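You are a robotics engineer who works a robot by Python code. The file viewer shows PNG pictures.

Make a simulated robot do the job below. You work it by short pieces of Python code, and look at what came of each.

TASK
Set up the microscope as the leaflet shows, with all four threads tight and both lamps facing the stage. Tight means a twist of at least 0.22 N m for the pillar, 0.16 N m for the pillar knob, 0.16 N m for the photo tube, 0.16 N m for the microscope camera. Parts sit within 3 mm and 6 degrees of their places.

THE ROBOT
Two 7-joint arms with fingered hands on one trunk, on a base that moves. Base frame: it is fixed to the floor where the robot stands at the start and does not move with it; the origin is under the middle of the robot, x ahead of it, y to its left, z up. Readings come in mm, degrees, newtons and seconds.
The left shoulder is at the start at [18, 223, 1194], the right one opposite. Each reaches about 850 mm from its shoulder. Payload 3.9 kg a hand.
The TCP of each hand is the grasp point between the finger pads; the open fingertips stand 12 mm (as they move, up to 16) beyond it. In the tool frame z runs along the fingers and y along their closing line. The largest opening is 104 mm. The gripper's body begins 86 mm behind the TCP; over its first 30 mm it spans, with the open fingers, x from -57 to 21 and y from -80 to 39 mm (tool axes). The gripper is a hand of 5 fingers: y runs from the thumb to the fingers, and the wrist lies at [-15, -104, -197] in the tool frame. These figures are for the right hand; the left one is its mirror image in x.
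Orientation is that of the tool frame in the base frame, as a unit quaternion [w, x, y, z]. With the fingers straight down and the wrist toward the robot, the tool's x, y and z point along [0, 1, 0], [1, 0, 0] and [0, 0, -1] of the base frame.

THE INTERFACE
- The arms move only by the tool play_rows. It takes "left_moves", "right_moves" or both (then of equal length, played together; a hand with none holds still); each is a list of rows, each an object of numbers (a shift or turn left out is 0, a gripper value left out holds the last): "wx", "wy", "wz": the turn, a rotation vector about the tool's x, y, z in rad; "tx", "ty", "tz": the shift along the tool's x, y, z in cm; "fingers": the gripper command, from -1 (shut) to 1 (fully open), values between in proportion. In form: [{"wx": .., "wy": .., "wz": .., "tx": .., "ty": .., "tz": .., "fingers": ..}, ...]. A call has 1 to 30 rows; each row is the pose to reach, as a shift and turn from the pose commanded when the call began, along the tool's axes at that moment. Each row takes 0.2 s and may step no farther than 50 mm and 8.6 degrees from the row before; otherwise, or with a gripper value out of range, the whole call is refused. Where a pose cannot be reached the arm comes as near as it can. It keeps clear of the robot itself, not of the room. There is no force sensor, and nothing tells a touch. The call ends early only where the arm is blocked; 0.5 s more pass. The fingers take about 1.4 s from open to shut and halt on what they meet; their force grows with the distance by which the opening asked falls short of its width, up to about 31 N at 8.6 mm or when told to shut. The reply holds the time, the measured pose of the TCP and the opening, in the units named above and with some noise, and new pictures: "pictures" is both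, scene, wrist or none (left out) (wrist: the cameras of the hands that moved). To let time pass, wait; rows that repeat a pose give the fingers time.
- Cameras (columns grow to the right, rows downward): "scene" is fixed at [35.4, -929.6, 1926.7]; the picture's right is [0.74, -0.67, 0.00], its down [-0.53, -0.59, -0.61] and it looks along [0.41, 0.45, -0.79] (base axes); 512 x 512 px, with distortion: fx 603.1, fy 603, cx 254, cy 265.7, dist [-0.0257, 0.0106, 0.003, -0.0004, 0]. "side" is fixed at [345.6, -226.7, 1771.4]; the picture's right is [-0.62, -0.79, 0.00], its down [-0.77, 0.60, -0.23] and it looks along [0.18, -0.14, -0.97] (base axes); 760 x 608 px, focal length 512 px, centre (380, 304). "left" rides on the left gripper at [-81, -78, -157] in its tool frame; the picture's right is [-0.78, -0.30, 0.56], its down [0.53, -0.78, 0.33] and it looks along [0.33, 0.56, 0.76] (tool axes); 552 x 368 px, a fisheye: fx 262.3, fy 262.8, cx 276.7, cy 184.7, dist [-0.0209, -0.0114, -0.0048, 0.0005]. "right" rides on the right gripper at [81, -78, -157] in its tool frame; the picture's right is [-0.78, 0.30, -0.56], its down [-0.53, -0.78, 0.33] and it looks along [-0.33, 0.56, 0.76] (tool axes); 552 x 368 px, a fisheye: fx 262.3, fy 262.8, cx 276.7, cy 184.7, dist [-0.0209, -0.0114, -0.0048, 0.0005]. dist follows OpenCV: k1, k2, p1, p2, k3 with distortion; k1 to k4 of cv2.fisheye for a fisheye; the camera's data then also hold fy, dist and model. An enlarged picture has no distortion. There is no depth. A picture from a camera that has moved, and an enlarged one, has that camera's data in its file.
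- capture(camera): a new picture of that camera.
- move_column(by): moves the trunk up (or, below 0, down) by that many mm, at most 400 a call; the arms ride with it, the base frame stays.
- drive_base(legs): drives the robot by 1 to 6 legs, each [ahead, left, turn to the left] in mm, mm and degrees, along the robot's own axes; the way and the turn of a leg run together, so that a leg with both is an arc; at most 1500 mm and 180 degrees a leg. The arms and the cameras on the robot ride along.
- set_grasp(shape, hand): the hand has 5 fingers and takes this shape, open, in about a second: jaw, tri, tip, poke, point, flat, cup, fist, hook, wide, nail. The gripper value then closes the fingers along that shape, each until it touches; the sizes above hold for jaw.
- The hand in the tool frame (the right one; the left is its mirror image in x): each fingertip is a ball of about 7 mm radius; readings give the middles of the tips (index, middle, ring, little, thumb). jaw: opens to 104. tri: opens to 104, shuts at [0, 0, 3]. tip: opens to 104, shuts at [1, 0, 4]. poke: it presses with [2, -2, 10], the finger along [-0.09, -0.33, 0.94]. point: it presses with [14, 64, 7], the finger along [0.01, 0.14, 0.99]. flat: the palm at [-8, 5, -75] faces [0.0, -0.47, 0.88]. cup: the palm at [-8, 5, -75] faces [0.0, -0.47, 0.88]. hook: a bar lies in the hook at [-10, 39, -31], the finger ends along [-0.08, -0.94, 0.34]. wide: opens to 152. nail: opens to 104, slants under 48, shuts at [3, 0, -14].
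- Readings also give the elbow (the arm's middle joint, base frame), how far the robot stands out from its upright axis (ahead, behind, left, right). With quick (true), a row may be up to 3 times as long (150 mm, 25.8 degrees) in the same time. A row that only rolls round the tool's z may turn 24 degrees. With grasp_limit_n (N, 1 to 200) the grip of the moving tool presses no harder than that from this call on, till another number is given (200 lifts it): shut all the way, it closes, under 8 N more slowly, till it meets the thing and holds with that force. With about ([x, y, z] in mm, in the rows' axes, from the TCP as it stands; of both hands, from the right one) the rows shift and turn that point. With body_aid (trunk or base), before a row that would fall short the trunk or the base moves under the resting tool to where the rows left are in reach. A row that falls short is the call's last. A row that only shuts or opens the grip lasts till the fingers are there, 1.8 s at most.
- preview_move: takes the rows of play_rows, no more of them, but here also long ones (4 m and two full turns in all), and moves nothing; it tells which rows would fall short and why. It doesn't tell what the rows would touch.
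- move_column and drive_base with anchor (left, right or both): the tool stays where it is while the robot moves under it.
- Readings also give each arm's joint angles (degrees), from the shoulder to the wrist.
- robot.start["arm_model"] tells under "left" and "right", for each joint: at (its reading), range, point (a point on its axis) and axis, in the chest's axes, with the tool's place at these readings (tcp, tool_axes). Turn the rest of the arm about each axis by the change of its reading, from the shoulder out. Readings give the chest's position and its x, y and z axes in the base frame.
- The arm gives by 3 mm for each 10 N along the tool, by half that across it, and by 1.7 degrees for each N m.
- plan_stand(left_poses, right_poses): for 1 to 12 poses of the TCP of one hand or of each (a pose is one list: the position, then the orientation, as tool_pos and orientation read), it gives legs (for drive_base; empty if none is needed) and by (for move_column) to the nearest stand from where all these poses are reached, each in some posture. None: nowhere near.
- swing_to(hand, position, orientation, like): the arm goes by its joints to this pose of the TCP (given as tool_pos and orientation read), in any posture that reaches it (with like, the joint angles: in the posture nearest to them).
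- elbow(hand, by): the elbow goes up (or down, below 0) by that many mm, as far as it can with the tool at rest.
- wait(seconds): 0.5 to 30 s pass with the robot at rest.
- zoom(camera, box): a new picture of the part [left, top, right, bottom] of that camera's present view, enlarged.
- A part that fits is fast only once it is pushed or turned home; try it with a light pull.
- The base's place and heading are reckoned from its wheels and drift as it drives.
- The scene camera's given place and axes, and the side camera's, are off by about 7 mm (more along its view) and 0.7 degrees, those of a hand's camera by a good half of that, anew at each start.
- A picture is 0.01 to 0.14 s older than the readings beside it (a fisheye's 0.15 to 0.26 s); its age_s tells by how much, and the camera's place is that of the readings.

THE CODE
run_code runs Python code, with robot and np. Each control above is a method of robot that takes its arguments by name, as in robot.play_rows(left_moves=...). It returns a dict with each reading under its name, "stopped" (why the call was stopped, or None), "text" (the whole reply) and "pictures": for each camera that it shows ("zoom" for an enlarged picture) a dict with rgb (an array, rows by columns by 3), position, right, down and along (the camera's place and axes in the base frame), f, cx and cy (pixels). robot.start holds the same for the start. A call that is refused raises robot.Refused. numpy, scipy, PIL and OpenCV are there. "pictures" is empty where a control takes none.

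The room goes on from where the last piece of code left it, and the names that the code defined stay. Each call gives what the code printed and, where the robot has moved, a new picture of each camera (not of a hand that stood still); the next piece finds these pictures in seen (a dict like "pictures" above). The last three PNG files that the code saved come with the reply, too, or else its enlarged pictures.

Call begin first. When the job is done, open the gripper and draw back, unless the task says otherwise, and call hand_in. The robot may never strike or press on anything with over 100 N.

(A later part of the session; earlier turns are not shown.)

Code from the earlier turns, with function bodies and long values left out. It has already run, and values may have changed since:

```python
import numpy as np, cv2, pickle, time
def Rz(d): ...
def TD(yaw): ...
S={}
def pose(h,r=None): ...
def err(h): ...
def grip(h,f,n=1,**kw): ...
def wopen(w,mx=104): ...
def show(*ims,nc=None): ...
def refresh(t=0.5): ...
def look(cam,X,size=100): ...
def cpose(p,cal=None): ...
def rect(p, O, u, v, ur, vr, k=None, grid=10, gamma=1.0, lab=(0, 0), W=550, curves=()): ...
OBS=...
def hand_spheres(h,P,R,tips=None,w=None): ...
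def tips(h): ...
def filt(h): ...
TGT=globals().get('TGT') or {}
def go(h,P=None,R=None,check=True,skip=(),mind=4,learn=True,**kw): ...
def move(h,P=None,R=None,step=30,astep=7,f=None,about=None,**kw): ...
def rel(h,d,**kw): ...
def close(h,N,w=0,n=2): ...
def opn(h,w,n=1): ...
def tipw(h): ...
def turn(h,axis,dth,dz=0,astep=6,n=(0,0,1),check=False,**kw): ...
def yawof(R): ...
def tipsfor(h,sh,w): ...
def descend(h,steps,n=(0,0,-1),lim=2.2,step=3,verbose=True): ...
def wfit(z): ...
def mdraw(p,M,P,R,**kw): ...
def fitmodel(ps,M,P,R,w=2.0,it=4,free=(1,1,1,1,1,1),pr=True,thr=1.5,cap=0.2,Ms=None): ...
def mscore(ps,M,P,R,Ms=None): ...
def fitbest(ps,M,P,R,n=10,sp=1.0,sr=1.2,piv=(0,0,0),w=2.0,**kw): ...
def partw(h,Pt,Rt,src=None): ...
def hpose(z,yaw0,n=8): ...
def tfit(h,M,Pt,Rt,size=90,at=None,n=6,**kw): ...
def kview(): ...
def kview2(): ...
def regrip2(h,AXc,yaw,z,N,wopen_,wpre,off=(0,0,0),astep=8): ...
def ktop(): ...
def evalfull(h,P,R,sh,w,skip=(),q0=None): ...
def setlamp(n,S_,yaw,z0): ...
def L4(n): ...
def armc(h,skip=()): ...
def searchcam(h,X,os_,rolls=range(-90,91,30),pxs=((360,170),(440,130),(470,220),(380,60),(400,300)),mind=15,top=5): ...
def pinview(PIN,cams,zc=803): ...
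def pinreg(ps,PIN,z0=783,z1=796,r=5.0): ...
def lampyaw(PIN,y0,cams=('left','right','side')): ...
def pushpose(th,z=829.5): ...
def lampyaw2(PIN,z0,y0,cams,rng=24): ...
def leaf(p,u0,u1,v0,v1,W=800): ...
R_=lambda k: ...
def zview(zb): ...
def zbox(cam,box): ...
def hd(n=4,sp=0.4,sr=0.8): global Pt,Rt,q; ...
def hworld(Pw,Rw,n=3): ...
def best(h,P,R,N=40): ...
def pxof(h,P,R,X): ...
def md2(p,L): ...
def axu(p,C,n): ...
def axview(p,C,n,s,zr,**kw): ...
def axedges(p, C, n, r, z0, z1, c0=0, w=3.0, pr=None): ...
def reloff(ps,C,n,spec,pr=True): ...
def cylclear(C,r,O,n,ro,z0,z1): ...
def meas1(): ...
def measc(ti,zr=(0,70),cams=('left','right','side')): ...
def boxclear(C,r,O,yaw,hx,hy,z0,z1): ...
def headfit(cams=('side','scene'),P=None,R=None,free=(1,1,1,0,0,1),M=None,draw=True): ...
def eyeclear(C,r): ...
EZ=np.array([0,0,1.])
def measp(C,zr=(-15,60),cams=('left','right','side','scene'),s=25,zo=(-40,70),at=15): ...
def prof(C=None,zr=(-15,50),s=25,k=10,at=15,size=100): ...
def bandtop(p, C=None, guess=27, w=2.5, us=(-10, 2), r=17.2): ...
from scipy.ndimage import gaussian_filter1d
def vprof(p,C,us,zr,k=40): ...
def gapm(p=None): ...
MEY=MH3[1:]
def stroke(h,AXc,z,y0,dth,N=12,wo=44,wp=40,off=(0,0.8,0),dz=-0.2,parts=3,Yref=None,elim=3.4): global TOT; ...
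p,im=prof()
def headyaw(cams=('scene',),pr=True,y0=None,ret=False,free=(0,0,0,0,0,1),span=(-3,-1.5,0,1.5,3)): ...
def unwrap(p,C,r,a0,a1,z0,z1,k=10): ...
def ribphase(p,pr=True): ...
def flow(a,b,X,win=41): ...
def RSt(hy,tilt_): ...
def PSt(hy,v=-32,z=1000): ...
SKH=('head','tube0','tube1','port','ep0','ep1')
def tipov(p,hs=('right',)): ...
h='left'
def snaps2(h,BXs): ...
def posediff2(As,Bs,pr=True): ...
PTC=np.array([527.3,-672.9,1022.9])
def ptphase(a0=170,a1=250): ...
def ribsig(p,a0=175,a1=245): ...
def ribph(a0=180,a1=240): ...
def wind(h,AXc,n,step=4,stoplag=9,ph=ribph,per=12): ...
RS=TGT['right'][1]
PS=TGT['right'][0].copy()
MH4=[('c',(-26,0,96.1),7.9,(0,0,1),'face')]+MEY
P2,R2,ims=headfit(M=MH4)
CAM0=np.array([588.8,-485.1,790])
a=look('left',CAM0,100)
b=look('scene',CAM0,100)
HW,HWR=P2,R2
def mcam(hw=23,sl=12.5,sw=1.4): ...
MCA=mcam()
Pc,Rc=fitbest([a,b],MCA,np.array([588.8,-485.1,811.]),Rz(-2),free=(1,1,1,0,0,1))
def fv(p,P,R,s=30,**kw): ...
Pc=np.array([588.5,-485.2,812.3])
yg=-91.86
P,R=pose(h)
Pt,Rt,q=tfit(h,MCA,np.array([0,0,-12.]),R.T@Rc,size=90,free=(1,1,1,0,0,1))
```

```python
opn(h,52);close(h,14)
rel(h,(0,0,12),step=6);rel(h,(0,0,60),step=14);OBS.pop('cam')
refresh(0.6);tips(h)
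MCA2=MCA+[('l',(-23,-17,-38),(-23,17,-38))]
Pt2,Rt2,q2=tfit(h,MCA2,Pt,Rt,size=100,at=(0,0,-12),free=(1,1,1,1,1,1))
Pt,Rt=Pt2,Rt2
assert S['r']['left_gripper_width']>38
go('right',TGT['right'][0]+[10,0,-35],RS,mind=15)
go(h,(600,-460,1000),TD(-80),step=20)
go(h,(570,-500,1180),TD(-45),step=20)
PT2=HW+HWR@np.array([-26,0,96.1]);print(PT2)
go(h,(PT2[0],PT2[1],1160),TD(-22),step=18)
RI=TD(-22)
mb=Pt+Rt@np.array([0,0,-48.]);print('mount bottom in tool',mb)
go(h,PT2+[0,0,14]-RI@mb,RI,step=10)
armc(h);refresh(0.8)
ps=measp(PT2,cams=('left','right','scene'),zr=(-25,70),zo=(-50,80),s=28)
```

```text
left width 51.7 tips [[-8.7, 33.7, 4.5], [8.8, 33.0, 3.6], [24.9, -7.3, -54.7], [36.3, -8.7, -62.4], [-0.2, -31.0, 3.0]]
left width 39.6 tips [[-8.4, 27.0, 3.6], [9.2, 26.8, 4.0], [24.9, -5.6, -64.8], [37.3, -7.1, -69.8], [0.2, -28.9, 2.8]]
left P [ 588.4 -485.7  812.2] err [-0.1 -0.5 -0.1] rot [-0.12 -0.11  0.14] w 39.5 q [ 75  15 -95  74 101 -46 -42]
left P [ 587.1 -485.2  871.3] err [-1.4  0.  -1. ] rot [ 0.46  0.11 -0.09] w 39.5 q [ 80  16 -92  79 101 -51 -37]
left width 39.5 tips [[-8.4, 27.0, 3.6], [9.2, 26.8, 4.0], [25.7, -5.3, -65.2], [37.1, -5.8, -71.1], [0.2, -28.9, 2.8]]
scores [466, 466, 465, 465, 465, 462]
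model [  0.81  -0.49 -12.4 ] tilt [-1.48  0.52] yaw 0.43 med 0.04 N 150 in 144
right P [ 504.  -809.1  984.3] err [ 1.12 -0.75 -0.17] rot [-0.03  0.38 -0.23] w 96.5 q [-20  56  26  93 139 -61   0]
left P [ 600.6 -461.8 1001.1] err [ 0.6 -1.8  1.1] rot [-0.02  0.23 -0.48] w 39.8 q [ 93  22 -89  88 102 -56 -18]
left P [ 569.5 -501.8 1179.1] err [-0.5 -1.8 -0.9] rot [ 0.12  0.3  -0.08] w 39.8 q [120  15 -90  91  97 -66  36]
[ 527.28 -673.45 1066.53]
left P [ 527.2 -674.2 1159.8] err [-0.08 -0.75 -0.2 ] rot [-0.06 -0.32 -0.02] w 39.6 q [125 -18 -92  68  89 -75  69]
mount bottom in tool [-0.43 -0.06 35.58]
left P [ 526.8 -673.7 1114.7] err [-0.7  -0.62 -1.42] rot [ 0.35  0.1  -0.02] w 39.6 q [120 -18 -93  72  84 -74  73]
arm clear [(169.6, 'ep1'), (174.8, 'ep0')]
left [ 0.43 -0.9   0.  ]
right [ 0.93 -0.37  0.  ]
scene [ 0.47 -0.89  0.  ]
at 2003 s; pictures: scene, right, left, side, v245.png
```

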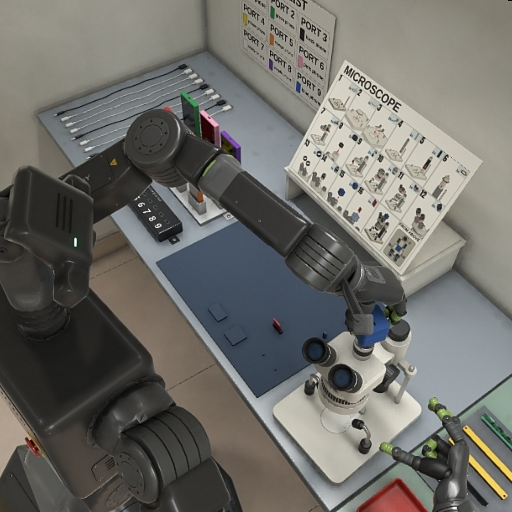

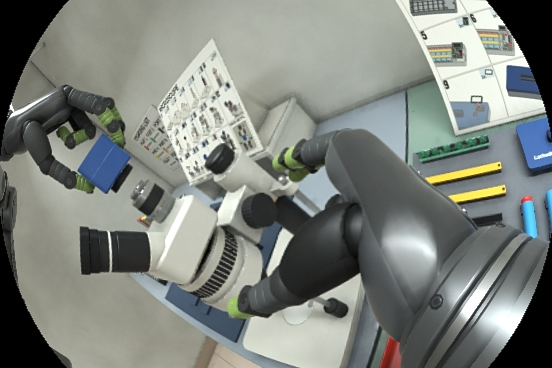

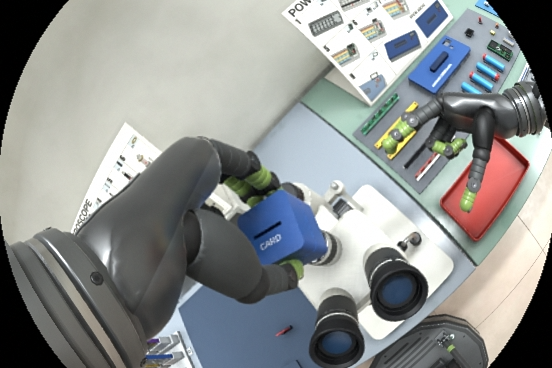

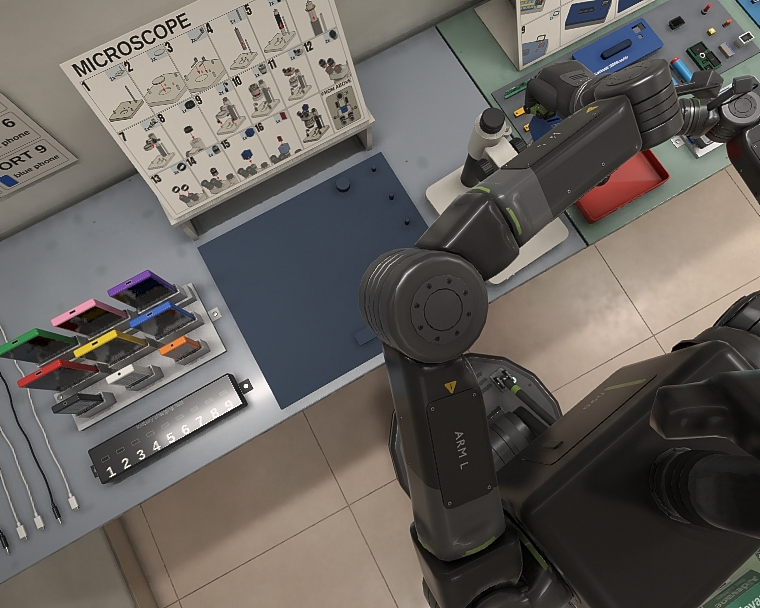

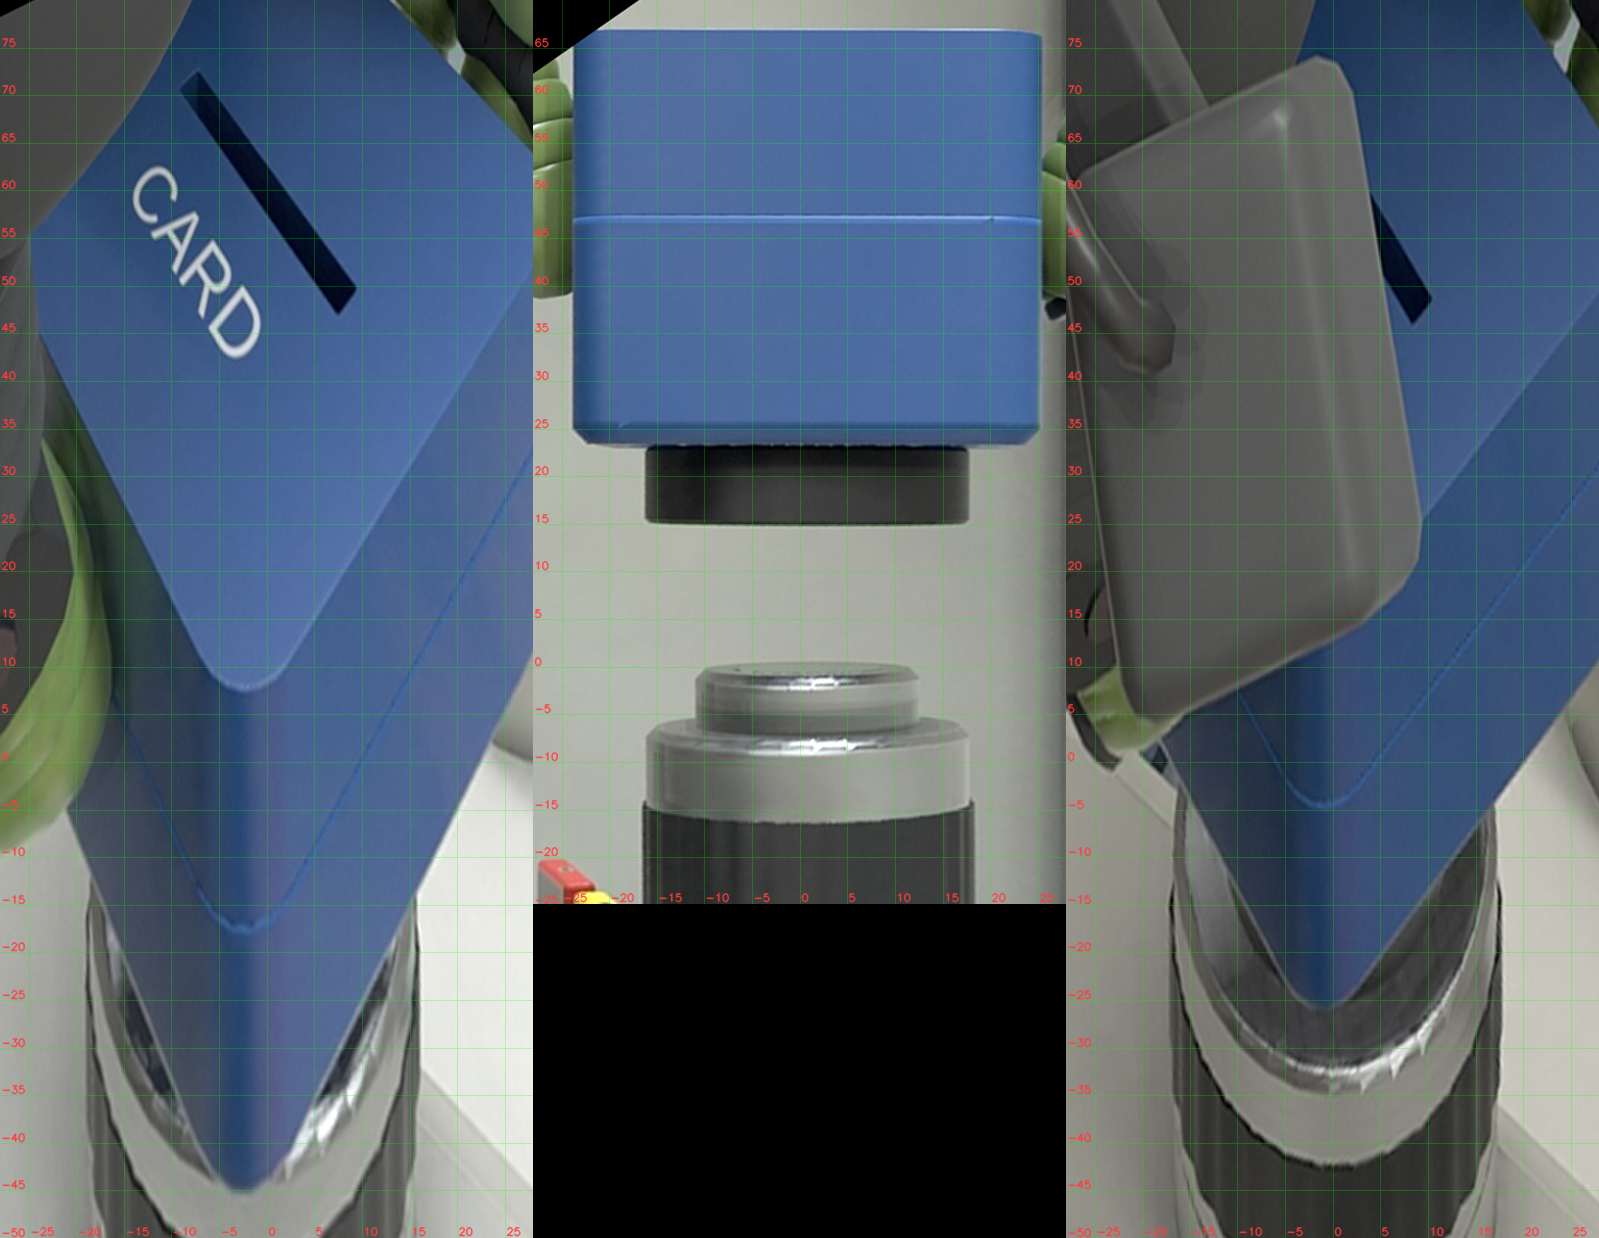

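```python
def camlat(ps,C,Pg,Rg,pr=True):
    A=[];bb=[];ims=[]
    for c,p in ps.items():
        u=axu(p,C,EZ);ct,_=axedges(p,C,EZ,17.45,-27,-17,w=2.5)
        if c=='right':
            zb=Pg[2]-48-C[2];cm,_=axedges(p,C,EZ,17,zb+1.5,zb+7,w=2.5)
        else:
            o,_=cpose(p);Mv=list(MCA)
            for k in range(4):
                Q=Rz(90*k);n=Rg@Q@np.array([1.,0,0])
                if (o-Pg)@n>40:Mv+=[('l',Q@np.array([23,-16,-18.]),Q@np.array([23,16,-18.])),('l',Q@np.array([23,-16,-38.5]),Q@np.array([23,16,-38.5]))]
            P2,R2=fitmodel([p],Mv,Pg,Rg,w=2,free=(1,1,0,0,0,1),pr=False);ims.append(mdraw(p,Mv,P2,R2));cm=(P2+R2@np.array([0,0,-48.])-C)@u
            print('  ',c,'yaw %.2f'%np.degrees(np.arctan2(R2[1,0],R2[0,0])),P2.round(1))
        print(c,'tube %.2f mount %.2f diff %.2f'%(ct,cm,cm-ct),u.round(2));A.append(u[:2]);bb.append(cm-ct)
    d=np.linalg.lstsq(np.array(A),np.array(bb),rcond=None)[0];print('mount-tube',d.round(2));return np.r_[d,0],ims
Pg,Rg=partw(h,Pt,Rt,pose(h));Rg=Rz(np.degrees(np.arctan2(Rg[1,0],Rg[0,0])))
ps={c:look(c,PT2+[0,0,25],130) for c in ('left','right','scene')}
d,ims=camlat(ps,PT2,Pg,Rg)
show(*ims)
```

```text
left yaw 67.86 [ 527.2 -673.  1127.2]
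left tube -1.53 mount -0.47 diff 1.05 [ 0.43 -0.9   0.  ]
right tube 0.85 mount 0.72 diff -0.12 [ 0.93 -0.37  0.  ]
   scene yaw 69.87 [ 527.8 -674.  1127.2]
scene tube 0.17 mount 0.69 diff 0.52 [ 0.47 -0.89  0.  ]
mount-tube [-0.63 -1.19]
at 2007 s; pictures: v246.png
```

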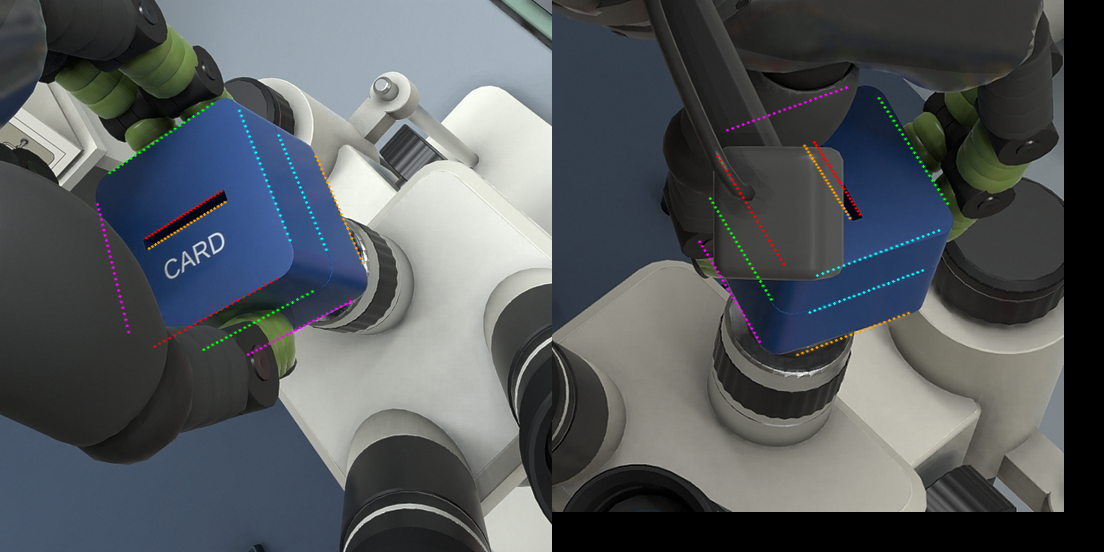

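```python
rel(h,(0.5,0.85,-12.3),step=4);refresh(0.8)
Pg,Rg=partw(h,Pt,Rt,pose(h));Rg=Rz(np.degrees(np.arctan2(Rg[1,0],Rg[0,0])));Pg[2]=PT2[2]+3+48
ps={c:look(c,PT2+[0,0,20],130) for c in ('left','right','scene')}
d,ims=camlat(ps,PT2,Pg,Rg)
show(axview(ps['right'],PT2,EZ,28,(-25,30),grid=5,k=10),*ims,nc=3)
```

```text
left P [ 527.2 -672.4 1103. ] err [-0.8  -0.17 -0.82] rot [ 0.19  0.13 -0.02] w 39.6 q [117 -18 -93  73  81 -74  74]
   left yaw 67.63 [ 527.3 -673.3 1117.5]
left tube 0.15 mount -0.15 diff -0.30 [ 0.43 -0.9   0.  ]
right tube 0.82 mount 0.80 diff -0.03 [ 0.93 -0.37  0.  ]
   scene yaw 67.85 [ 526.1 -672.3 1117.5]
scene tube 0.20 mount -1.57 diff -1.77 [ 0.47 -0.89  0.  ]
mount-tube [0.47 1.37]
at 2013 s; pictures: scene, left, side, v247.png
```

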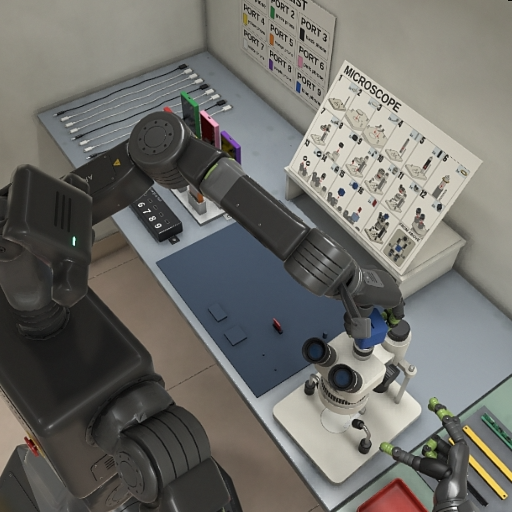

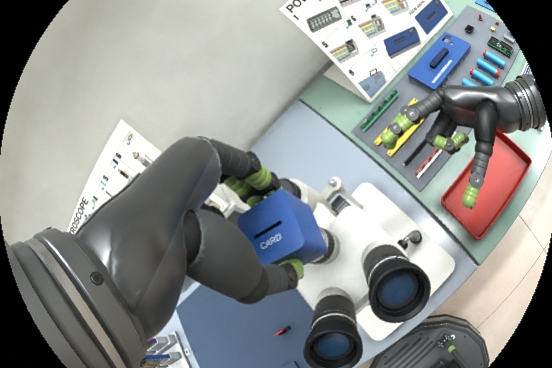

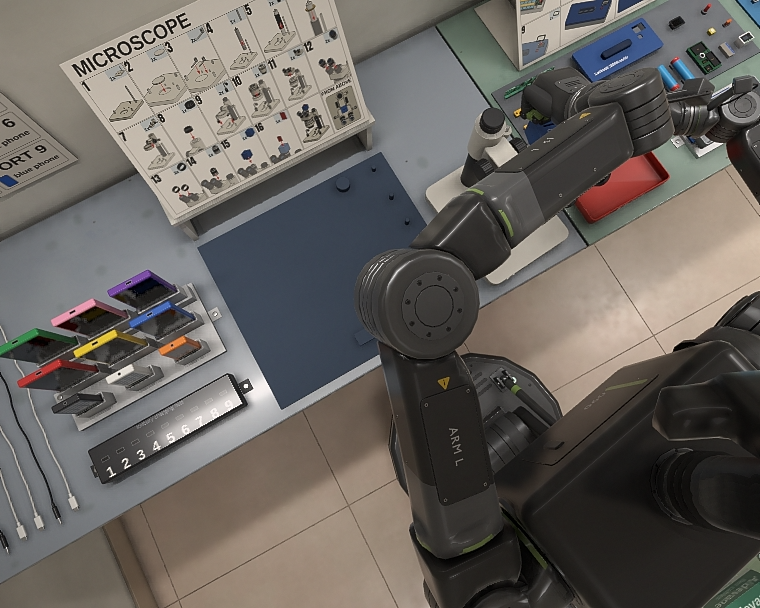

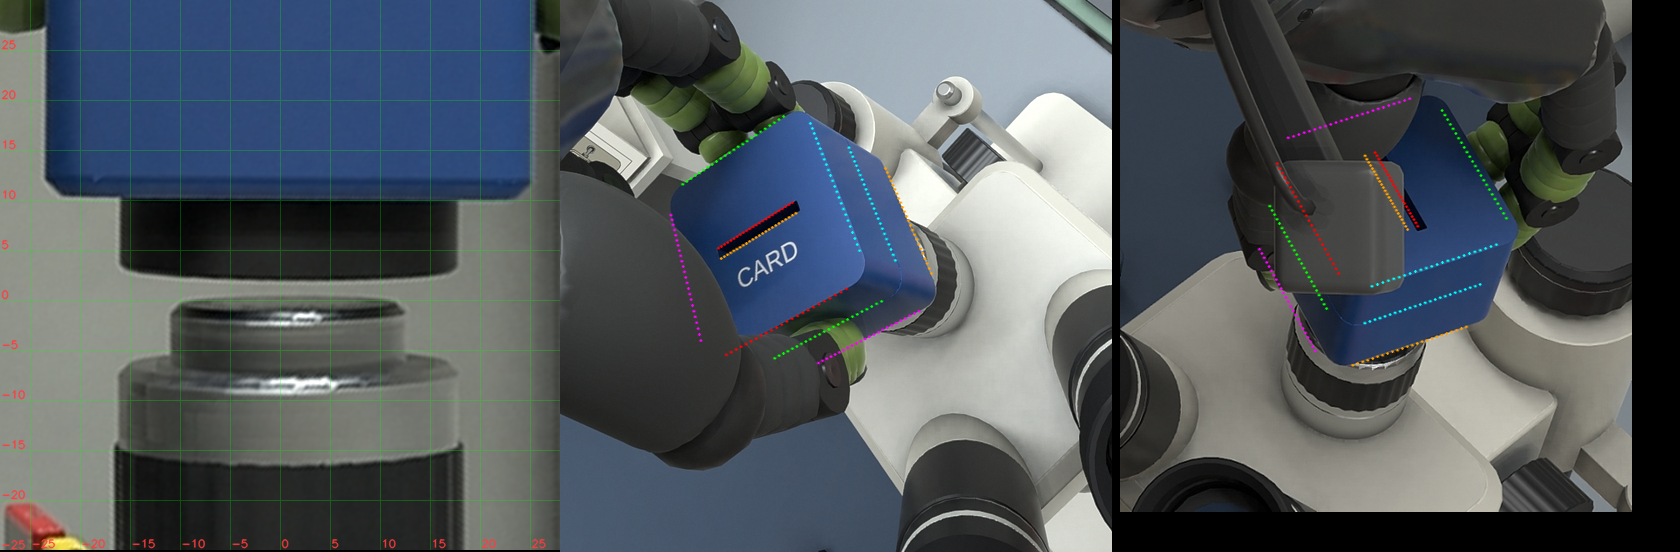

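```python
rel(h,(-0.1,-0.25,0),step=3,verbose=False)
def camgap(ret=False):
    p=look('right',PT2+[0,0,0],70)
    # heights of the block's seam and of the band's top edge, same picture
    z,v=vprof(p,PT2,(-8,8),(-22,14));g=np.gradient(v)
    m=(z>-19)&(z<-13);band=z[m][g[m].argmax()]
    im=rect(p,PT2,axu(p,PT2,EZ),EZ,(-16.0,-13.5),(-22,14),k=40,grid=0).astype(float).mean(2).mean(1)[::-1];g2=np.gradient(gaussian_filter1d(im,3))
    m=(z>-9)&(z<4);bot=z[m][g2[m].argmin()]
    print('band %.2f mount bottom %.2f -> %.2f'%(band,bot,bot-band))
    return axview(p,PT2,EZ,25,(-20,20),grid=5,k=10) if ret else bot-band
ims=[]
for dd in (3,1.5,1.5,1.2):
    ok=descend(h,[dd],lim=2);refresh(0.5);ims.append(camgap(True))
    if not ok:break
show(*ims,nc=2)
```

```text
z 1100.3 lag -0.5 side [-0.5 -0.9  0. ] rot [ 0.2  0.1 -0. ] w 38.8
band -16.48 mount bottom -0.82 -> 15.65
z 1098.7 lag -0.6 side [ 0.1 -0.8  0. ] rot [ 0.2  0.1 -0. ] w 38.9
band -16.45 mount bottom -2.05 -> 14.40
z 1096.7 lag -1.1 side [-0.6 -1.8  0. ] rot [ 0.2 -0.1 -0. ] w 38.9
band -16.25 mount bottom -4.30 -> 11.95
z 1096.3 lag -0.3 side [ 1.5 -0.4  0. ] rot [ 0.3 -0.1 -0. ] w 39.3
band -16.30 mount bottom -4.45 -> 11.85
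at 2029 s; pictures: scene, left, side, v248.png
```

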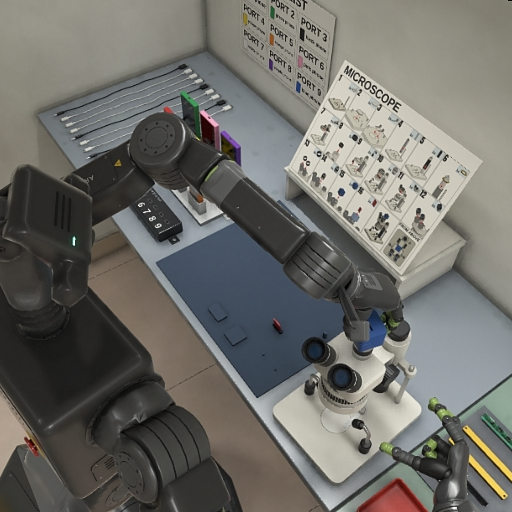

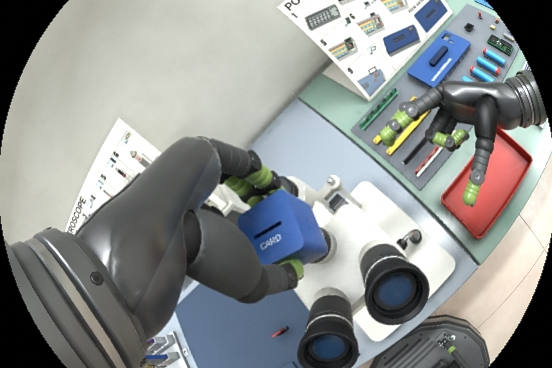

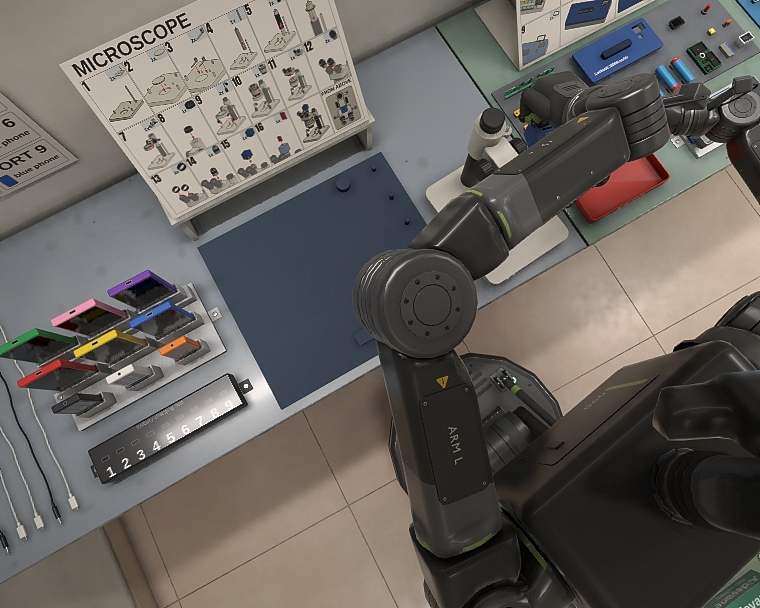

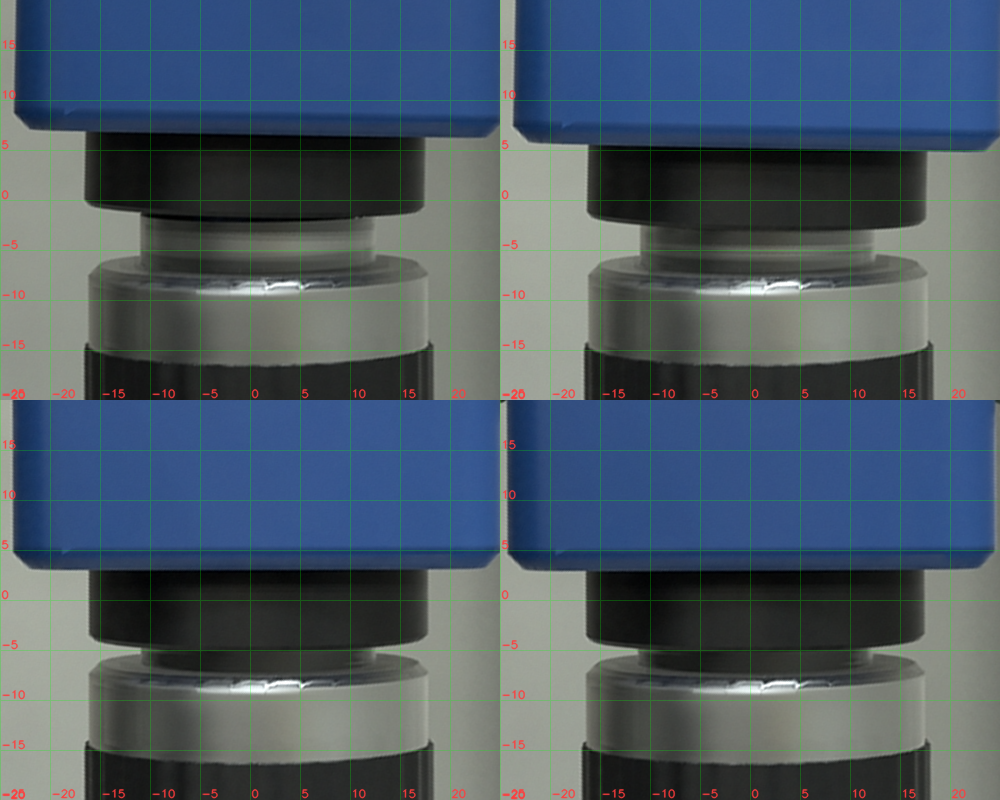

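```python
AX2=TGT[h][0]+TGT[h][1]@np.array([0.3,-0.3,0]);print(AX2,TGT[h][0])
def camyaw(g,pr=True,cams=('left',),z=None):
    z=z or S.get('camz',1110.0)
    ps=[look(c,(PT2[0],PT2[1],z-5),90) for c in cams];P2,R2=fitbest(ps,MCA,np.array([PT2[0],PT2[1],z]),Rz(g),n=4,sp=0.8,sr=2,free=(1,1,0,0,0,1),pr=False)
    y=np.degrees(np.arctan2(R2[1,0],R2[0,0]));y=g+(y-g+180)%360-180
    if pr:print('cam yaw %.2f'%y,P2.round(1))
    return y
CY0=camyaw(68)
turn(h,AX2,-90,dz=-0.3,astep=5);refresh(0.5);tips(h)
im=camgap(True);CY=camyaw(CY0-90);headyaw(y0=176,span=(-1.5,0,1.5))
for yaw in (-22,-45,-67,-90,-112):
    C,r=hand_spheres(h,TGT[h][0],TD(yaw),tipsfor(h,'tri',74));print(yaw,eyeclear(C,r),boxclear(C,r,PT2,-22,23,23,1070,1110).min().round(1))
show(im)
```

```text
[ 527.74 -672.09 1096.62] [ 527.9  -672.48 1096.62]
Traceback (most recent call last):
  File "code289", line 8, in <module>
    CY0=camyaw(68)
  File "code289", line 4, in camyaw
    ps=[look(c,(PT2[0],PT2[1],z-5),90) for c in cams];P2,R2=fitbest(ps,MCA,np.array([PT2[0],PT2[1],z]),Rz(g),n=4,sp=0.8,sr=2,free=(1,1,0,0,0,1),pr=False)
                                                            ~~~~~~~^^^^^^^^^^^^^^^^^^^^^^^^^^^^^^^^^^^^^^^^^^^^^^^^^^^^^^^^^^^^^^^^^^^^^^^^^^^^^^^^^^^^^^
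TypeError: fitmodel() got multiple values for keyword argument 'pr'
at 2031 s; pictures: 2925_zoom.png
```

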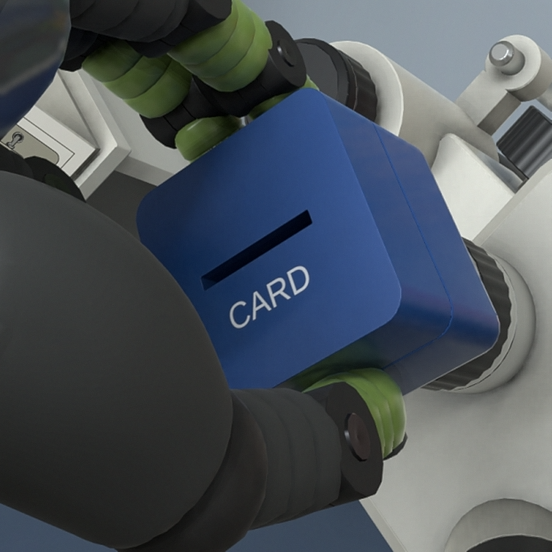

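```python
def camyaw(g,pr=True,cams=('left',),z=None,ret=False):
    z=z or S.get('camz',1110.3)
    ps=[look(c,(PT2[0],PT2[1],z-5),90) for c in cams];out=[]
    for dg,dx,dy in ((0,0,0),(3,0,0),(-3,0,0),(0,1.5,0),(0,-1.5,0),(0,0,1.5),(0,0,-1.5)):
        P2,R2=fitmodel(ps,MCA,np.array([PT2[0]+dx,PT2[1]+dy,z]),Rz(g+dg),it=3,free=(1,1,0,0,0,1),pr=False);out.append((mscore(ps,MCA,P2,R2),P2,R2))
    out.sort(key=lambda a:-a[0]);sc,P2,R2=out[0]
    y=np.degrees(np.arctan2(R2[1,0],R2[0,0]));y=g+(y-g+180)%360-180
    if pr:print('cam yaw %.2f'%y,P2.round(1),round(sc))
    return (y,P2,R2,ps) if ret else y
CY0=camyaw(68)
turn(h,AX2,-90,dz=-0.3,astep=5);refresh(0.5);tips(h)
im=camgap(True);CY=camyaw(CY0-90);headyaw(y0=176,span=(-1.5,0,1.5))
for yaw in (-22,-45,-67,-90,-112):
    C,r=hand_spheres(h,TGT[h][0],TD(yaw),tipsfor(h,'tri',74));print(yaw,eyeclear(C,r),boxclear(C,r,PT2,-22,23,23,1070,1110).min().round(1))
show(im)
```

```text
cam yaw 68.51 [ 527.1 -671.8 1110.3] 397
left P [ 529.  -673.3 1096. ] err [ 1.65 -1.04 -0.32] rot [ 0.02  0.11 -0.15] w 39.6 q [102 -18 -83  47 122 -74 -48]
left width 39.6 tips [[-8.6, 26.6, 3.9], [8.9, 26.7, 4.7], [25.2, -4.1, -64.9], [37.1, -5.8, -71.1], [-0.8, -29.0, 3.1]]
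band -16.25 mount bottom -4.60 -> 11.65
cam yaw -22.10 [ 526.5 -673.4 1110.3] 407
head yaw 174.73 [ 501.5 -671.3  970.4] [-0.12 -0.15] [1122, 1111, 818]
-22 18.8 13.1
-45 23.2 6.3
-67 35.4 5.6
-90 48.4 5.9
-112 33.7 12.4
at 2044 s; pictures: scene, left, side, v249.png
```

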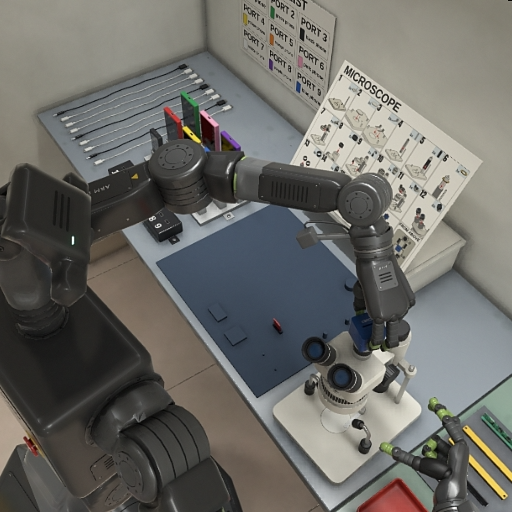

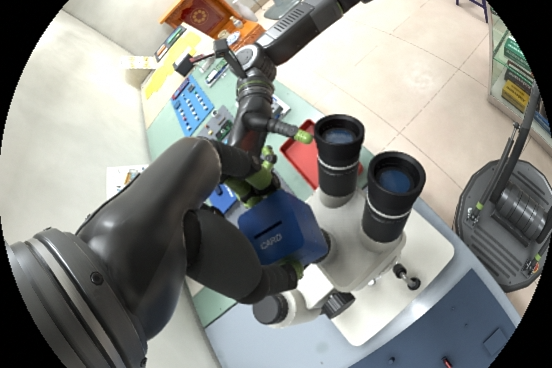

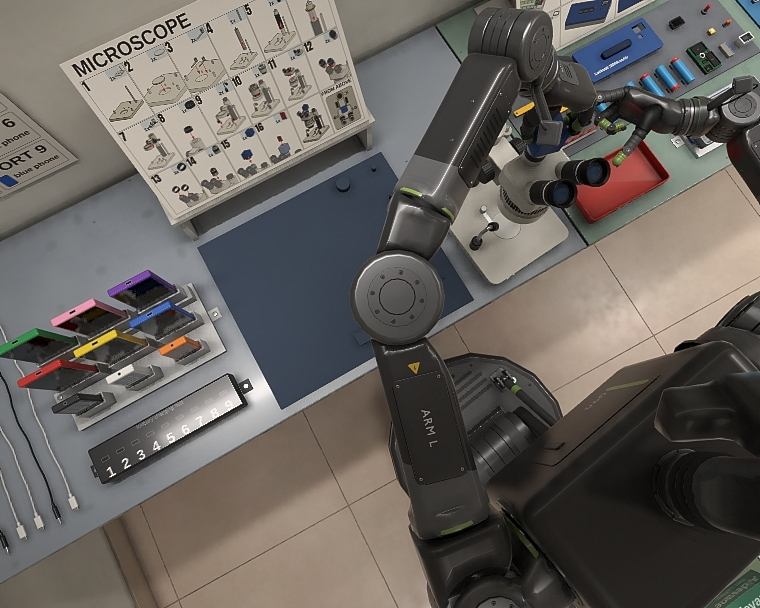

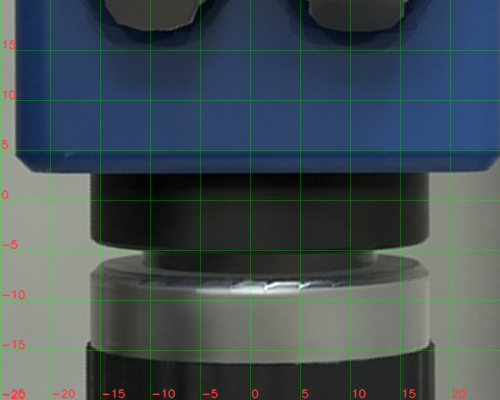

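```python
AX2=np.array([527.3,-671.7,1096.]);zc=1096.4
def cstroke(dth=-90,N=12,y0=None,parts=1):
    global CY,zc
    y0=(CY+22+45)%90-45-22 if y0 is None else y0
    opn(h,76)
    turn(h,AX2,y0-yawof(TGT[h][1]),astep=8,verbose=False);filt(h)
    R=TD(y0);move(h,np.array([AX2[0],AX2[1],zc])+R@np.array([0,0.4,0]),R,step=8,verbose=False);filt(h)
    grip(h,wopen(53),verbose=False);grip(h,-1,n=2,grasp_limit_n=N,verbose=False);refresh(0.5)
    w0=S['r'][h+'_gripper_width']
    assert 36<w0<44,w0
    for i in range(parts):
        turn(h,AX2,dth/parts,dz=0.25*dth/90/parts,astep=5,verbose=False);refresh(0.5)
        g=CY+dth/parts;CY=camyaw(g,pr=False);e,w=err(h);T=np.array(S['r'][h+'_fingertips']);y=headyaw(pr=False,span=(-1.5,0,1.5))
        print('cam %.1f (total %.0f, lag %.1f)'%(CY,CY0-CY,CY-g),'err',e.round(1),'w',w0,S['r'][h+'_gripper_width'],'thumb',T[4],'head %.2f'%y)
        if CY-g>2.5:print('resistance');return False
    zc+=0.25*dth/90;S['camz']=S.get('camz',1110.3)+0.25*dth/90
    return True
for i in range(4):
    ok=cstroke();im=camgap(True)
    if not ok or abs(S['hy']-176)>3:break
show(im)
```

```text
left width 74.4 tips [[-7.8, 45.2, 4.3], [8.9, 45.4, 4.1], [24.9, -7.1, -56.7], [36.0, -8.6, -61.8], [-0.1, -46.0, 2.7]]
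cam -110.6 (total 179, lag 1.5) err [ 0.6 -0.6 -0.2] w 41.2 40.3 thumb [  0.2 -28.7   3.1] head 174.60
band -16.23 mount bottom -4.88 -> 11.35
left width 78.0 tips [[-9.1, 44.9, 4.3], [8.8, 44.8, 3.8], [25.4, -7.0, -55.2], [36.5, -8.1, -62.4], [0.2, -45.8, 3.1]]
cam -201.7 (total 270, lag -1.1) err [-1.  -1.5 -0.3] w 39.1 39.5 thumb [  0.3 -29.    2.9] head 174.52
band -16.20 mount bottom -5.00 -> 11.20
left width 76.1 tips [[-8.2, 45.0, 4.0], [9.3, 44.8, 4.8], [24.6, -6.9, -56.3], [35.8, -8.2, -61.8], [-0.2, -45.6, 3.2]]
cam -290.5 (total 359, lag 1.1) err [-0.1 -1.3 -1.6] w 41.1 40.6 thumb [  0.3 -27.9   4. ] head 174.69
band -16.38 mount bottom -5.43 -> 10.95
left width 76.3 tips [[-8.8, 45.5, 4.1], [9.0, 45.3, 4.2], [25.5, -7.3, -55.8], [36.7, -7.6, -63.2], [0.4, -46.0, 2.8]]
cam -380.9 (total 449, lag -0.3) err [ 0.7  0.1 -0.5] w 39.4 38.8 thumb [  0.6 -27.2   3.3] head 174.62
band -16.48 mount bottom -5.75 -> 10.73
at 2129 s; pictures: scene, side, v250.png
```

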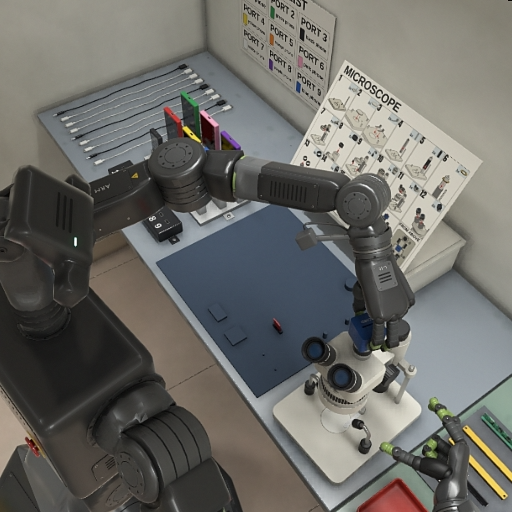

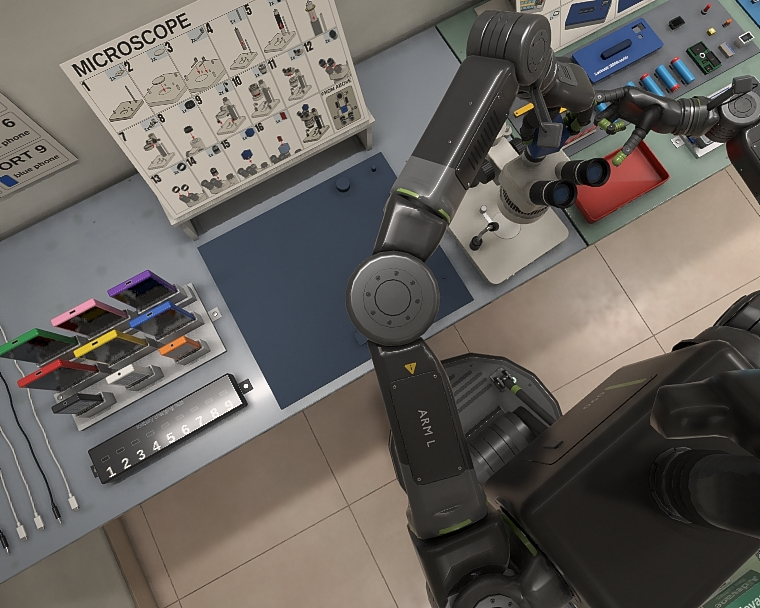

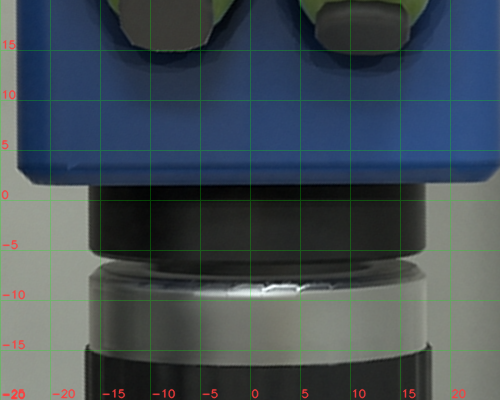

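```python
for i in range(3):
    ok=cstroke(parts=3);im=camgap(True)
    if not ok or abs(S['hy']-176)>3:break
show(im)
```

```text
left width 77.3 tips [[-9.2, 44.9, 3.9], [9.2, 45.2, 3.6], [25.0, -7.1, -54.9], [35.7, -7.7, -61.6], [0.1, -46.7, 3.0]]
cam -409.8 (total 478, lag 1.1) err [ 0.9  0.7 -0.2] w 40.3 40.0 thumb [ -1.1 -28.9   3. ] head 174.58
cam -440.0 (total 509, lag -0.2) err [ 0.7  0.9 -0.4] w 40.3 40.7 thumb [ -0.1 -28.    3.6] head 174.49
cam -469.2 (total 538, lag 0.8) err [ 1.2 -0.9 -1.4] w 40.3 39.4 thumb [ -0.1 -28.    3.6] head 174.62
band -15.43 mount bottom -4.88 -> 10.55
left width 77.8 tips [[-7.3, 45.3, 5.0], [8.4, 44.2, 4.0], [25.3, -7.4, -56.2], [37.1, -7.2, -63.5], [1.6, -46.6, 3.4]]
cam -498.4 (total 567, lag 0.8) err [ 0.2  0.1 -0.8] w 39.3 39.3 thumb [ -1.2 -29.2   3. ] head 174.55
cam -529.0 (total 598, lag -0.6) err [ 0.2 -0.  -0.8] w 39.3 39.7 thumb [  0.8 -28.    3.4] head 174.45
cam -558.3 (total 627, lag 0.7) err [ 1.5 -0.2 -0.7] w 39.3 40.8 thumb [ -0.7 -28.4   3.8] head 174.48
band -15.18 mount bottom -4.77 -> 10.40
left width 77.3 tips [[-8.3, 45.6, 4.8], [7.8, 44.5, 3.7], [25.5, -7.0, -56.3], [35.8, -7.5, -61.4], [0.3, -46.6, 2.8]]
cam -588.6 (total 657, lag -0.3) err [-0.6 -0.  -0.4] w 40.5 40.3 thumb [  0.2 -29.    3. ] head 175.08
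cam -618.9 (total 687, lag -0.3) err [ 0.  -0.1  0.5] w 40.5 40.2 thumb [  0.4 -28.6   2.5] head 174.50
cam -648.6 (total 717, lag 0.2) err [ 0.3 -0.   0.2] w 40.5 40.3 thumb [  0.4 -28.6   2.5] head 174.37
band -15.43 mount bottom -5.07 -> 10.35
at 2220 s; pictures: scene, side, v251.png
```

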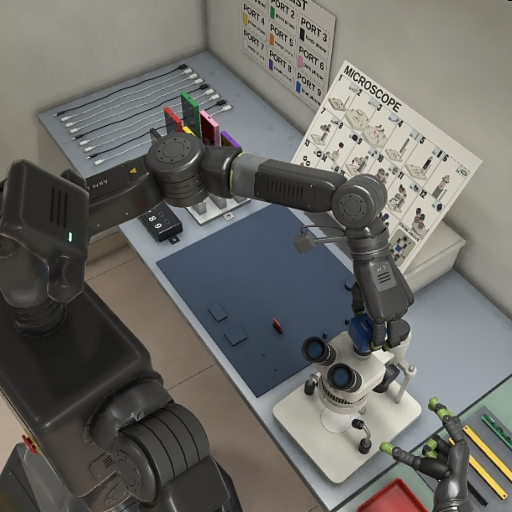

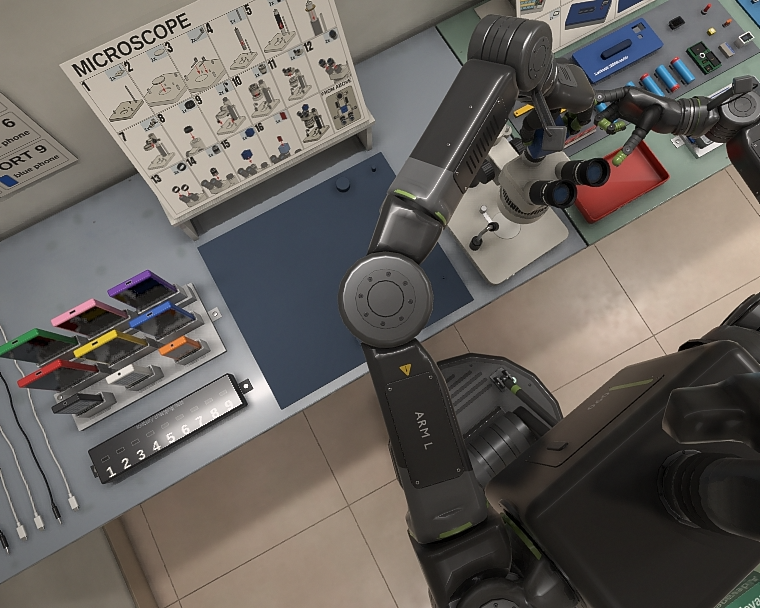

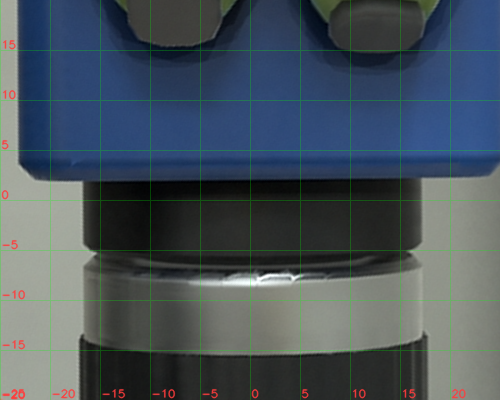

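```python
opn(h,76)
hy=174.5;HC0=np.array([501.6,-671.2,0])
R=RSt(hy,10);P=PSt(hy)+R[:,2]*2.5+[0.5,0,0.8]
go('right',P-R[:,2]*100,R,step=15)
go('right',P-R[:,2]*45,R,step=10,skip=SKH)
go('right',P-R[:,2]*20,R,step=8,skip=SKH)
go('right',P,R,step=6,skip=SKH)
print(tipw('right').round(1))
opn('right',92);close('right',24)
y=headyaw(free=(1,1,0,0,0,1))
b=look('scene',(500,-715,1000),150)
show(tipov(b))
```

```text
left width 76.5 tips [[-9.1, 44.5, 3.3], [8.7, 46.5, 3.8], [25.4, -7.1, -57.0], [36.9, -7.7, -62.4], [-0.6, -46.4, 2.9]]
right P [ 489.1 -798.3 1018.4] err [-0.73  0.33  0.67] rot [0.08 0.26 0.01] w 96.5 q [-27  55  33 100 137 -58   5]
right P [ 493.8 -742.9 1007.4] err [-1.22  1.81 -0.78] rot [0.02 0.33 0.06] w 96.5 q [-26  54  27 108 134 -48   7]
right P [ 496.3 -720.  1004. ] err [-1.08  0.21  0.16] rot [-0.23 -0.12  0.1 ] w 96.5 q [-26  54  23 111 132 -44   7]
right P [ 499.9 -700.3  999.9] err [ 0.63  0.3  -0.47] rot [-0.23 -0.12  0.1 ] w 96.5 q [-25  54  20 114 130 -40   8]
[[ 558.2 -700.9 1007.9]
 [ 559.2 -703.4  990.6]
 [ 487.6 -758.   985.2]
 [ 485.3 -766.7  975.7]
 [ 441.4 -694.7  999.4]]
right width 91.7 tips [[8.7, 52.1, 4.1], [-8.6, 52.8, 3.1], [-24.8, -6.9, -55.1], [-35.9, -7.3, -61.8], [0.3, -54.4, 3.5]]
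right width 80.7 tips [[8.1, 47.6, 4.5], [-8.4, 47.4, 4.5], [-25.1, -5.0, -64.9], [-37.4, -6.8, -70.2], [0.3, -45.8, 3.6]]
head yaw 174.84 [ 502.1 -671.   970.4] [-0.12 -0.15] [1245, 1224, 1090, 856, 832]
at 2237 s; pictures: scene, right, left, side, v252.png
```

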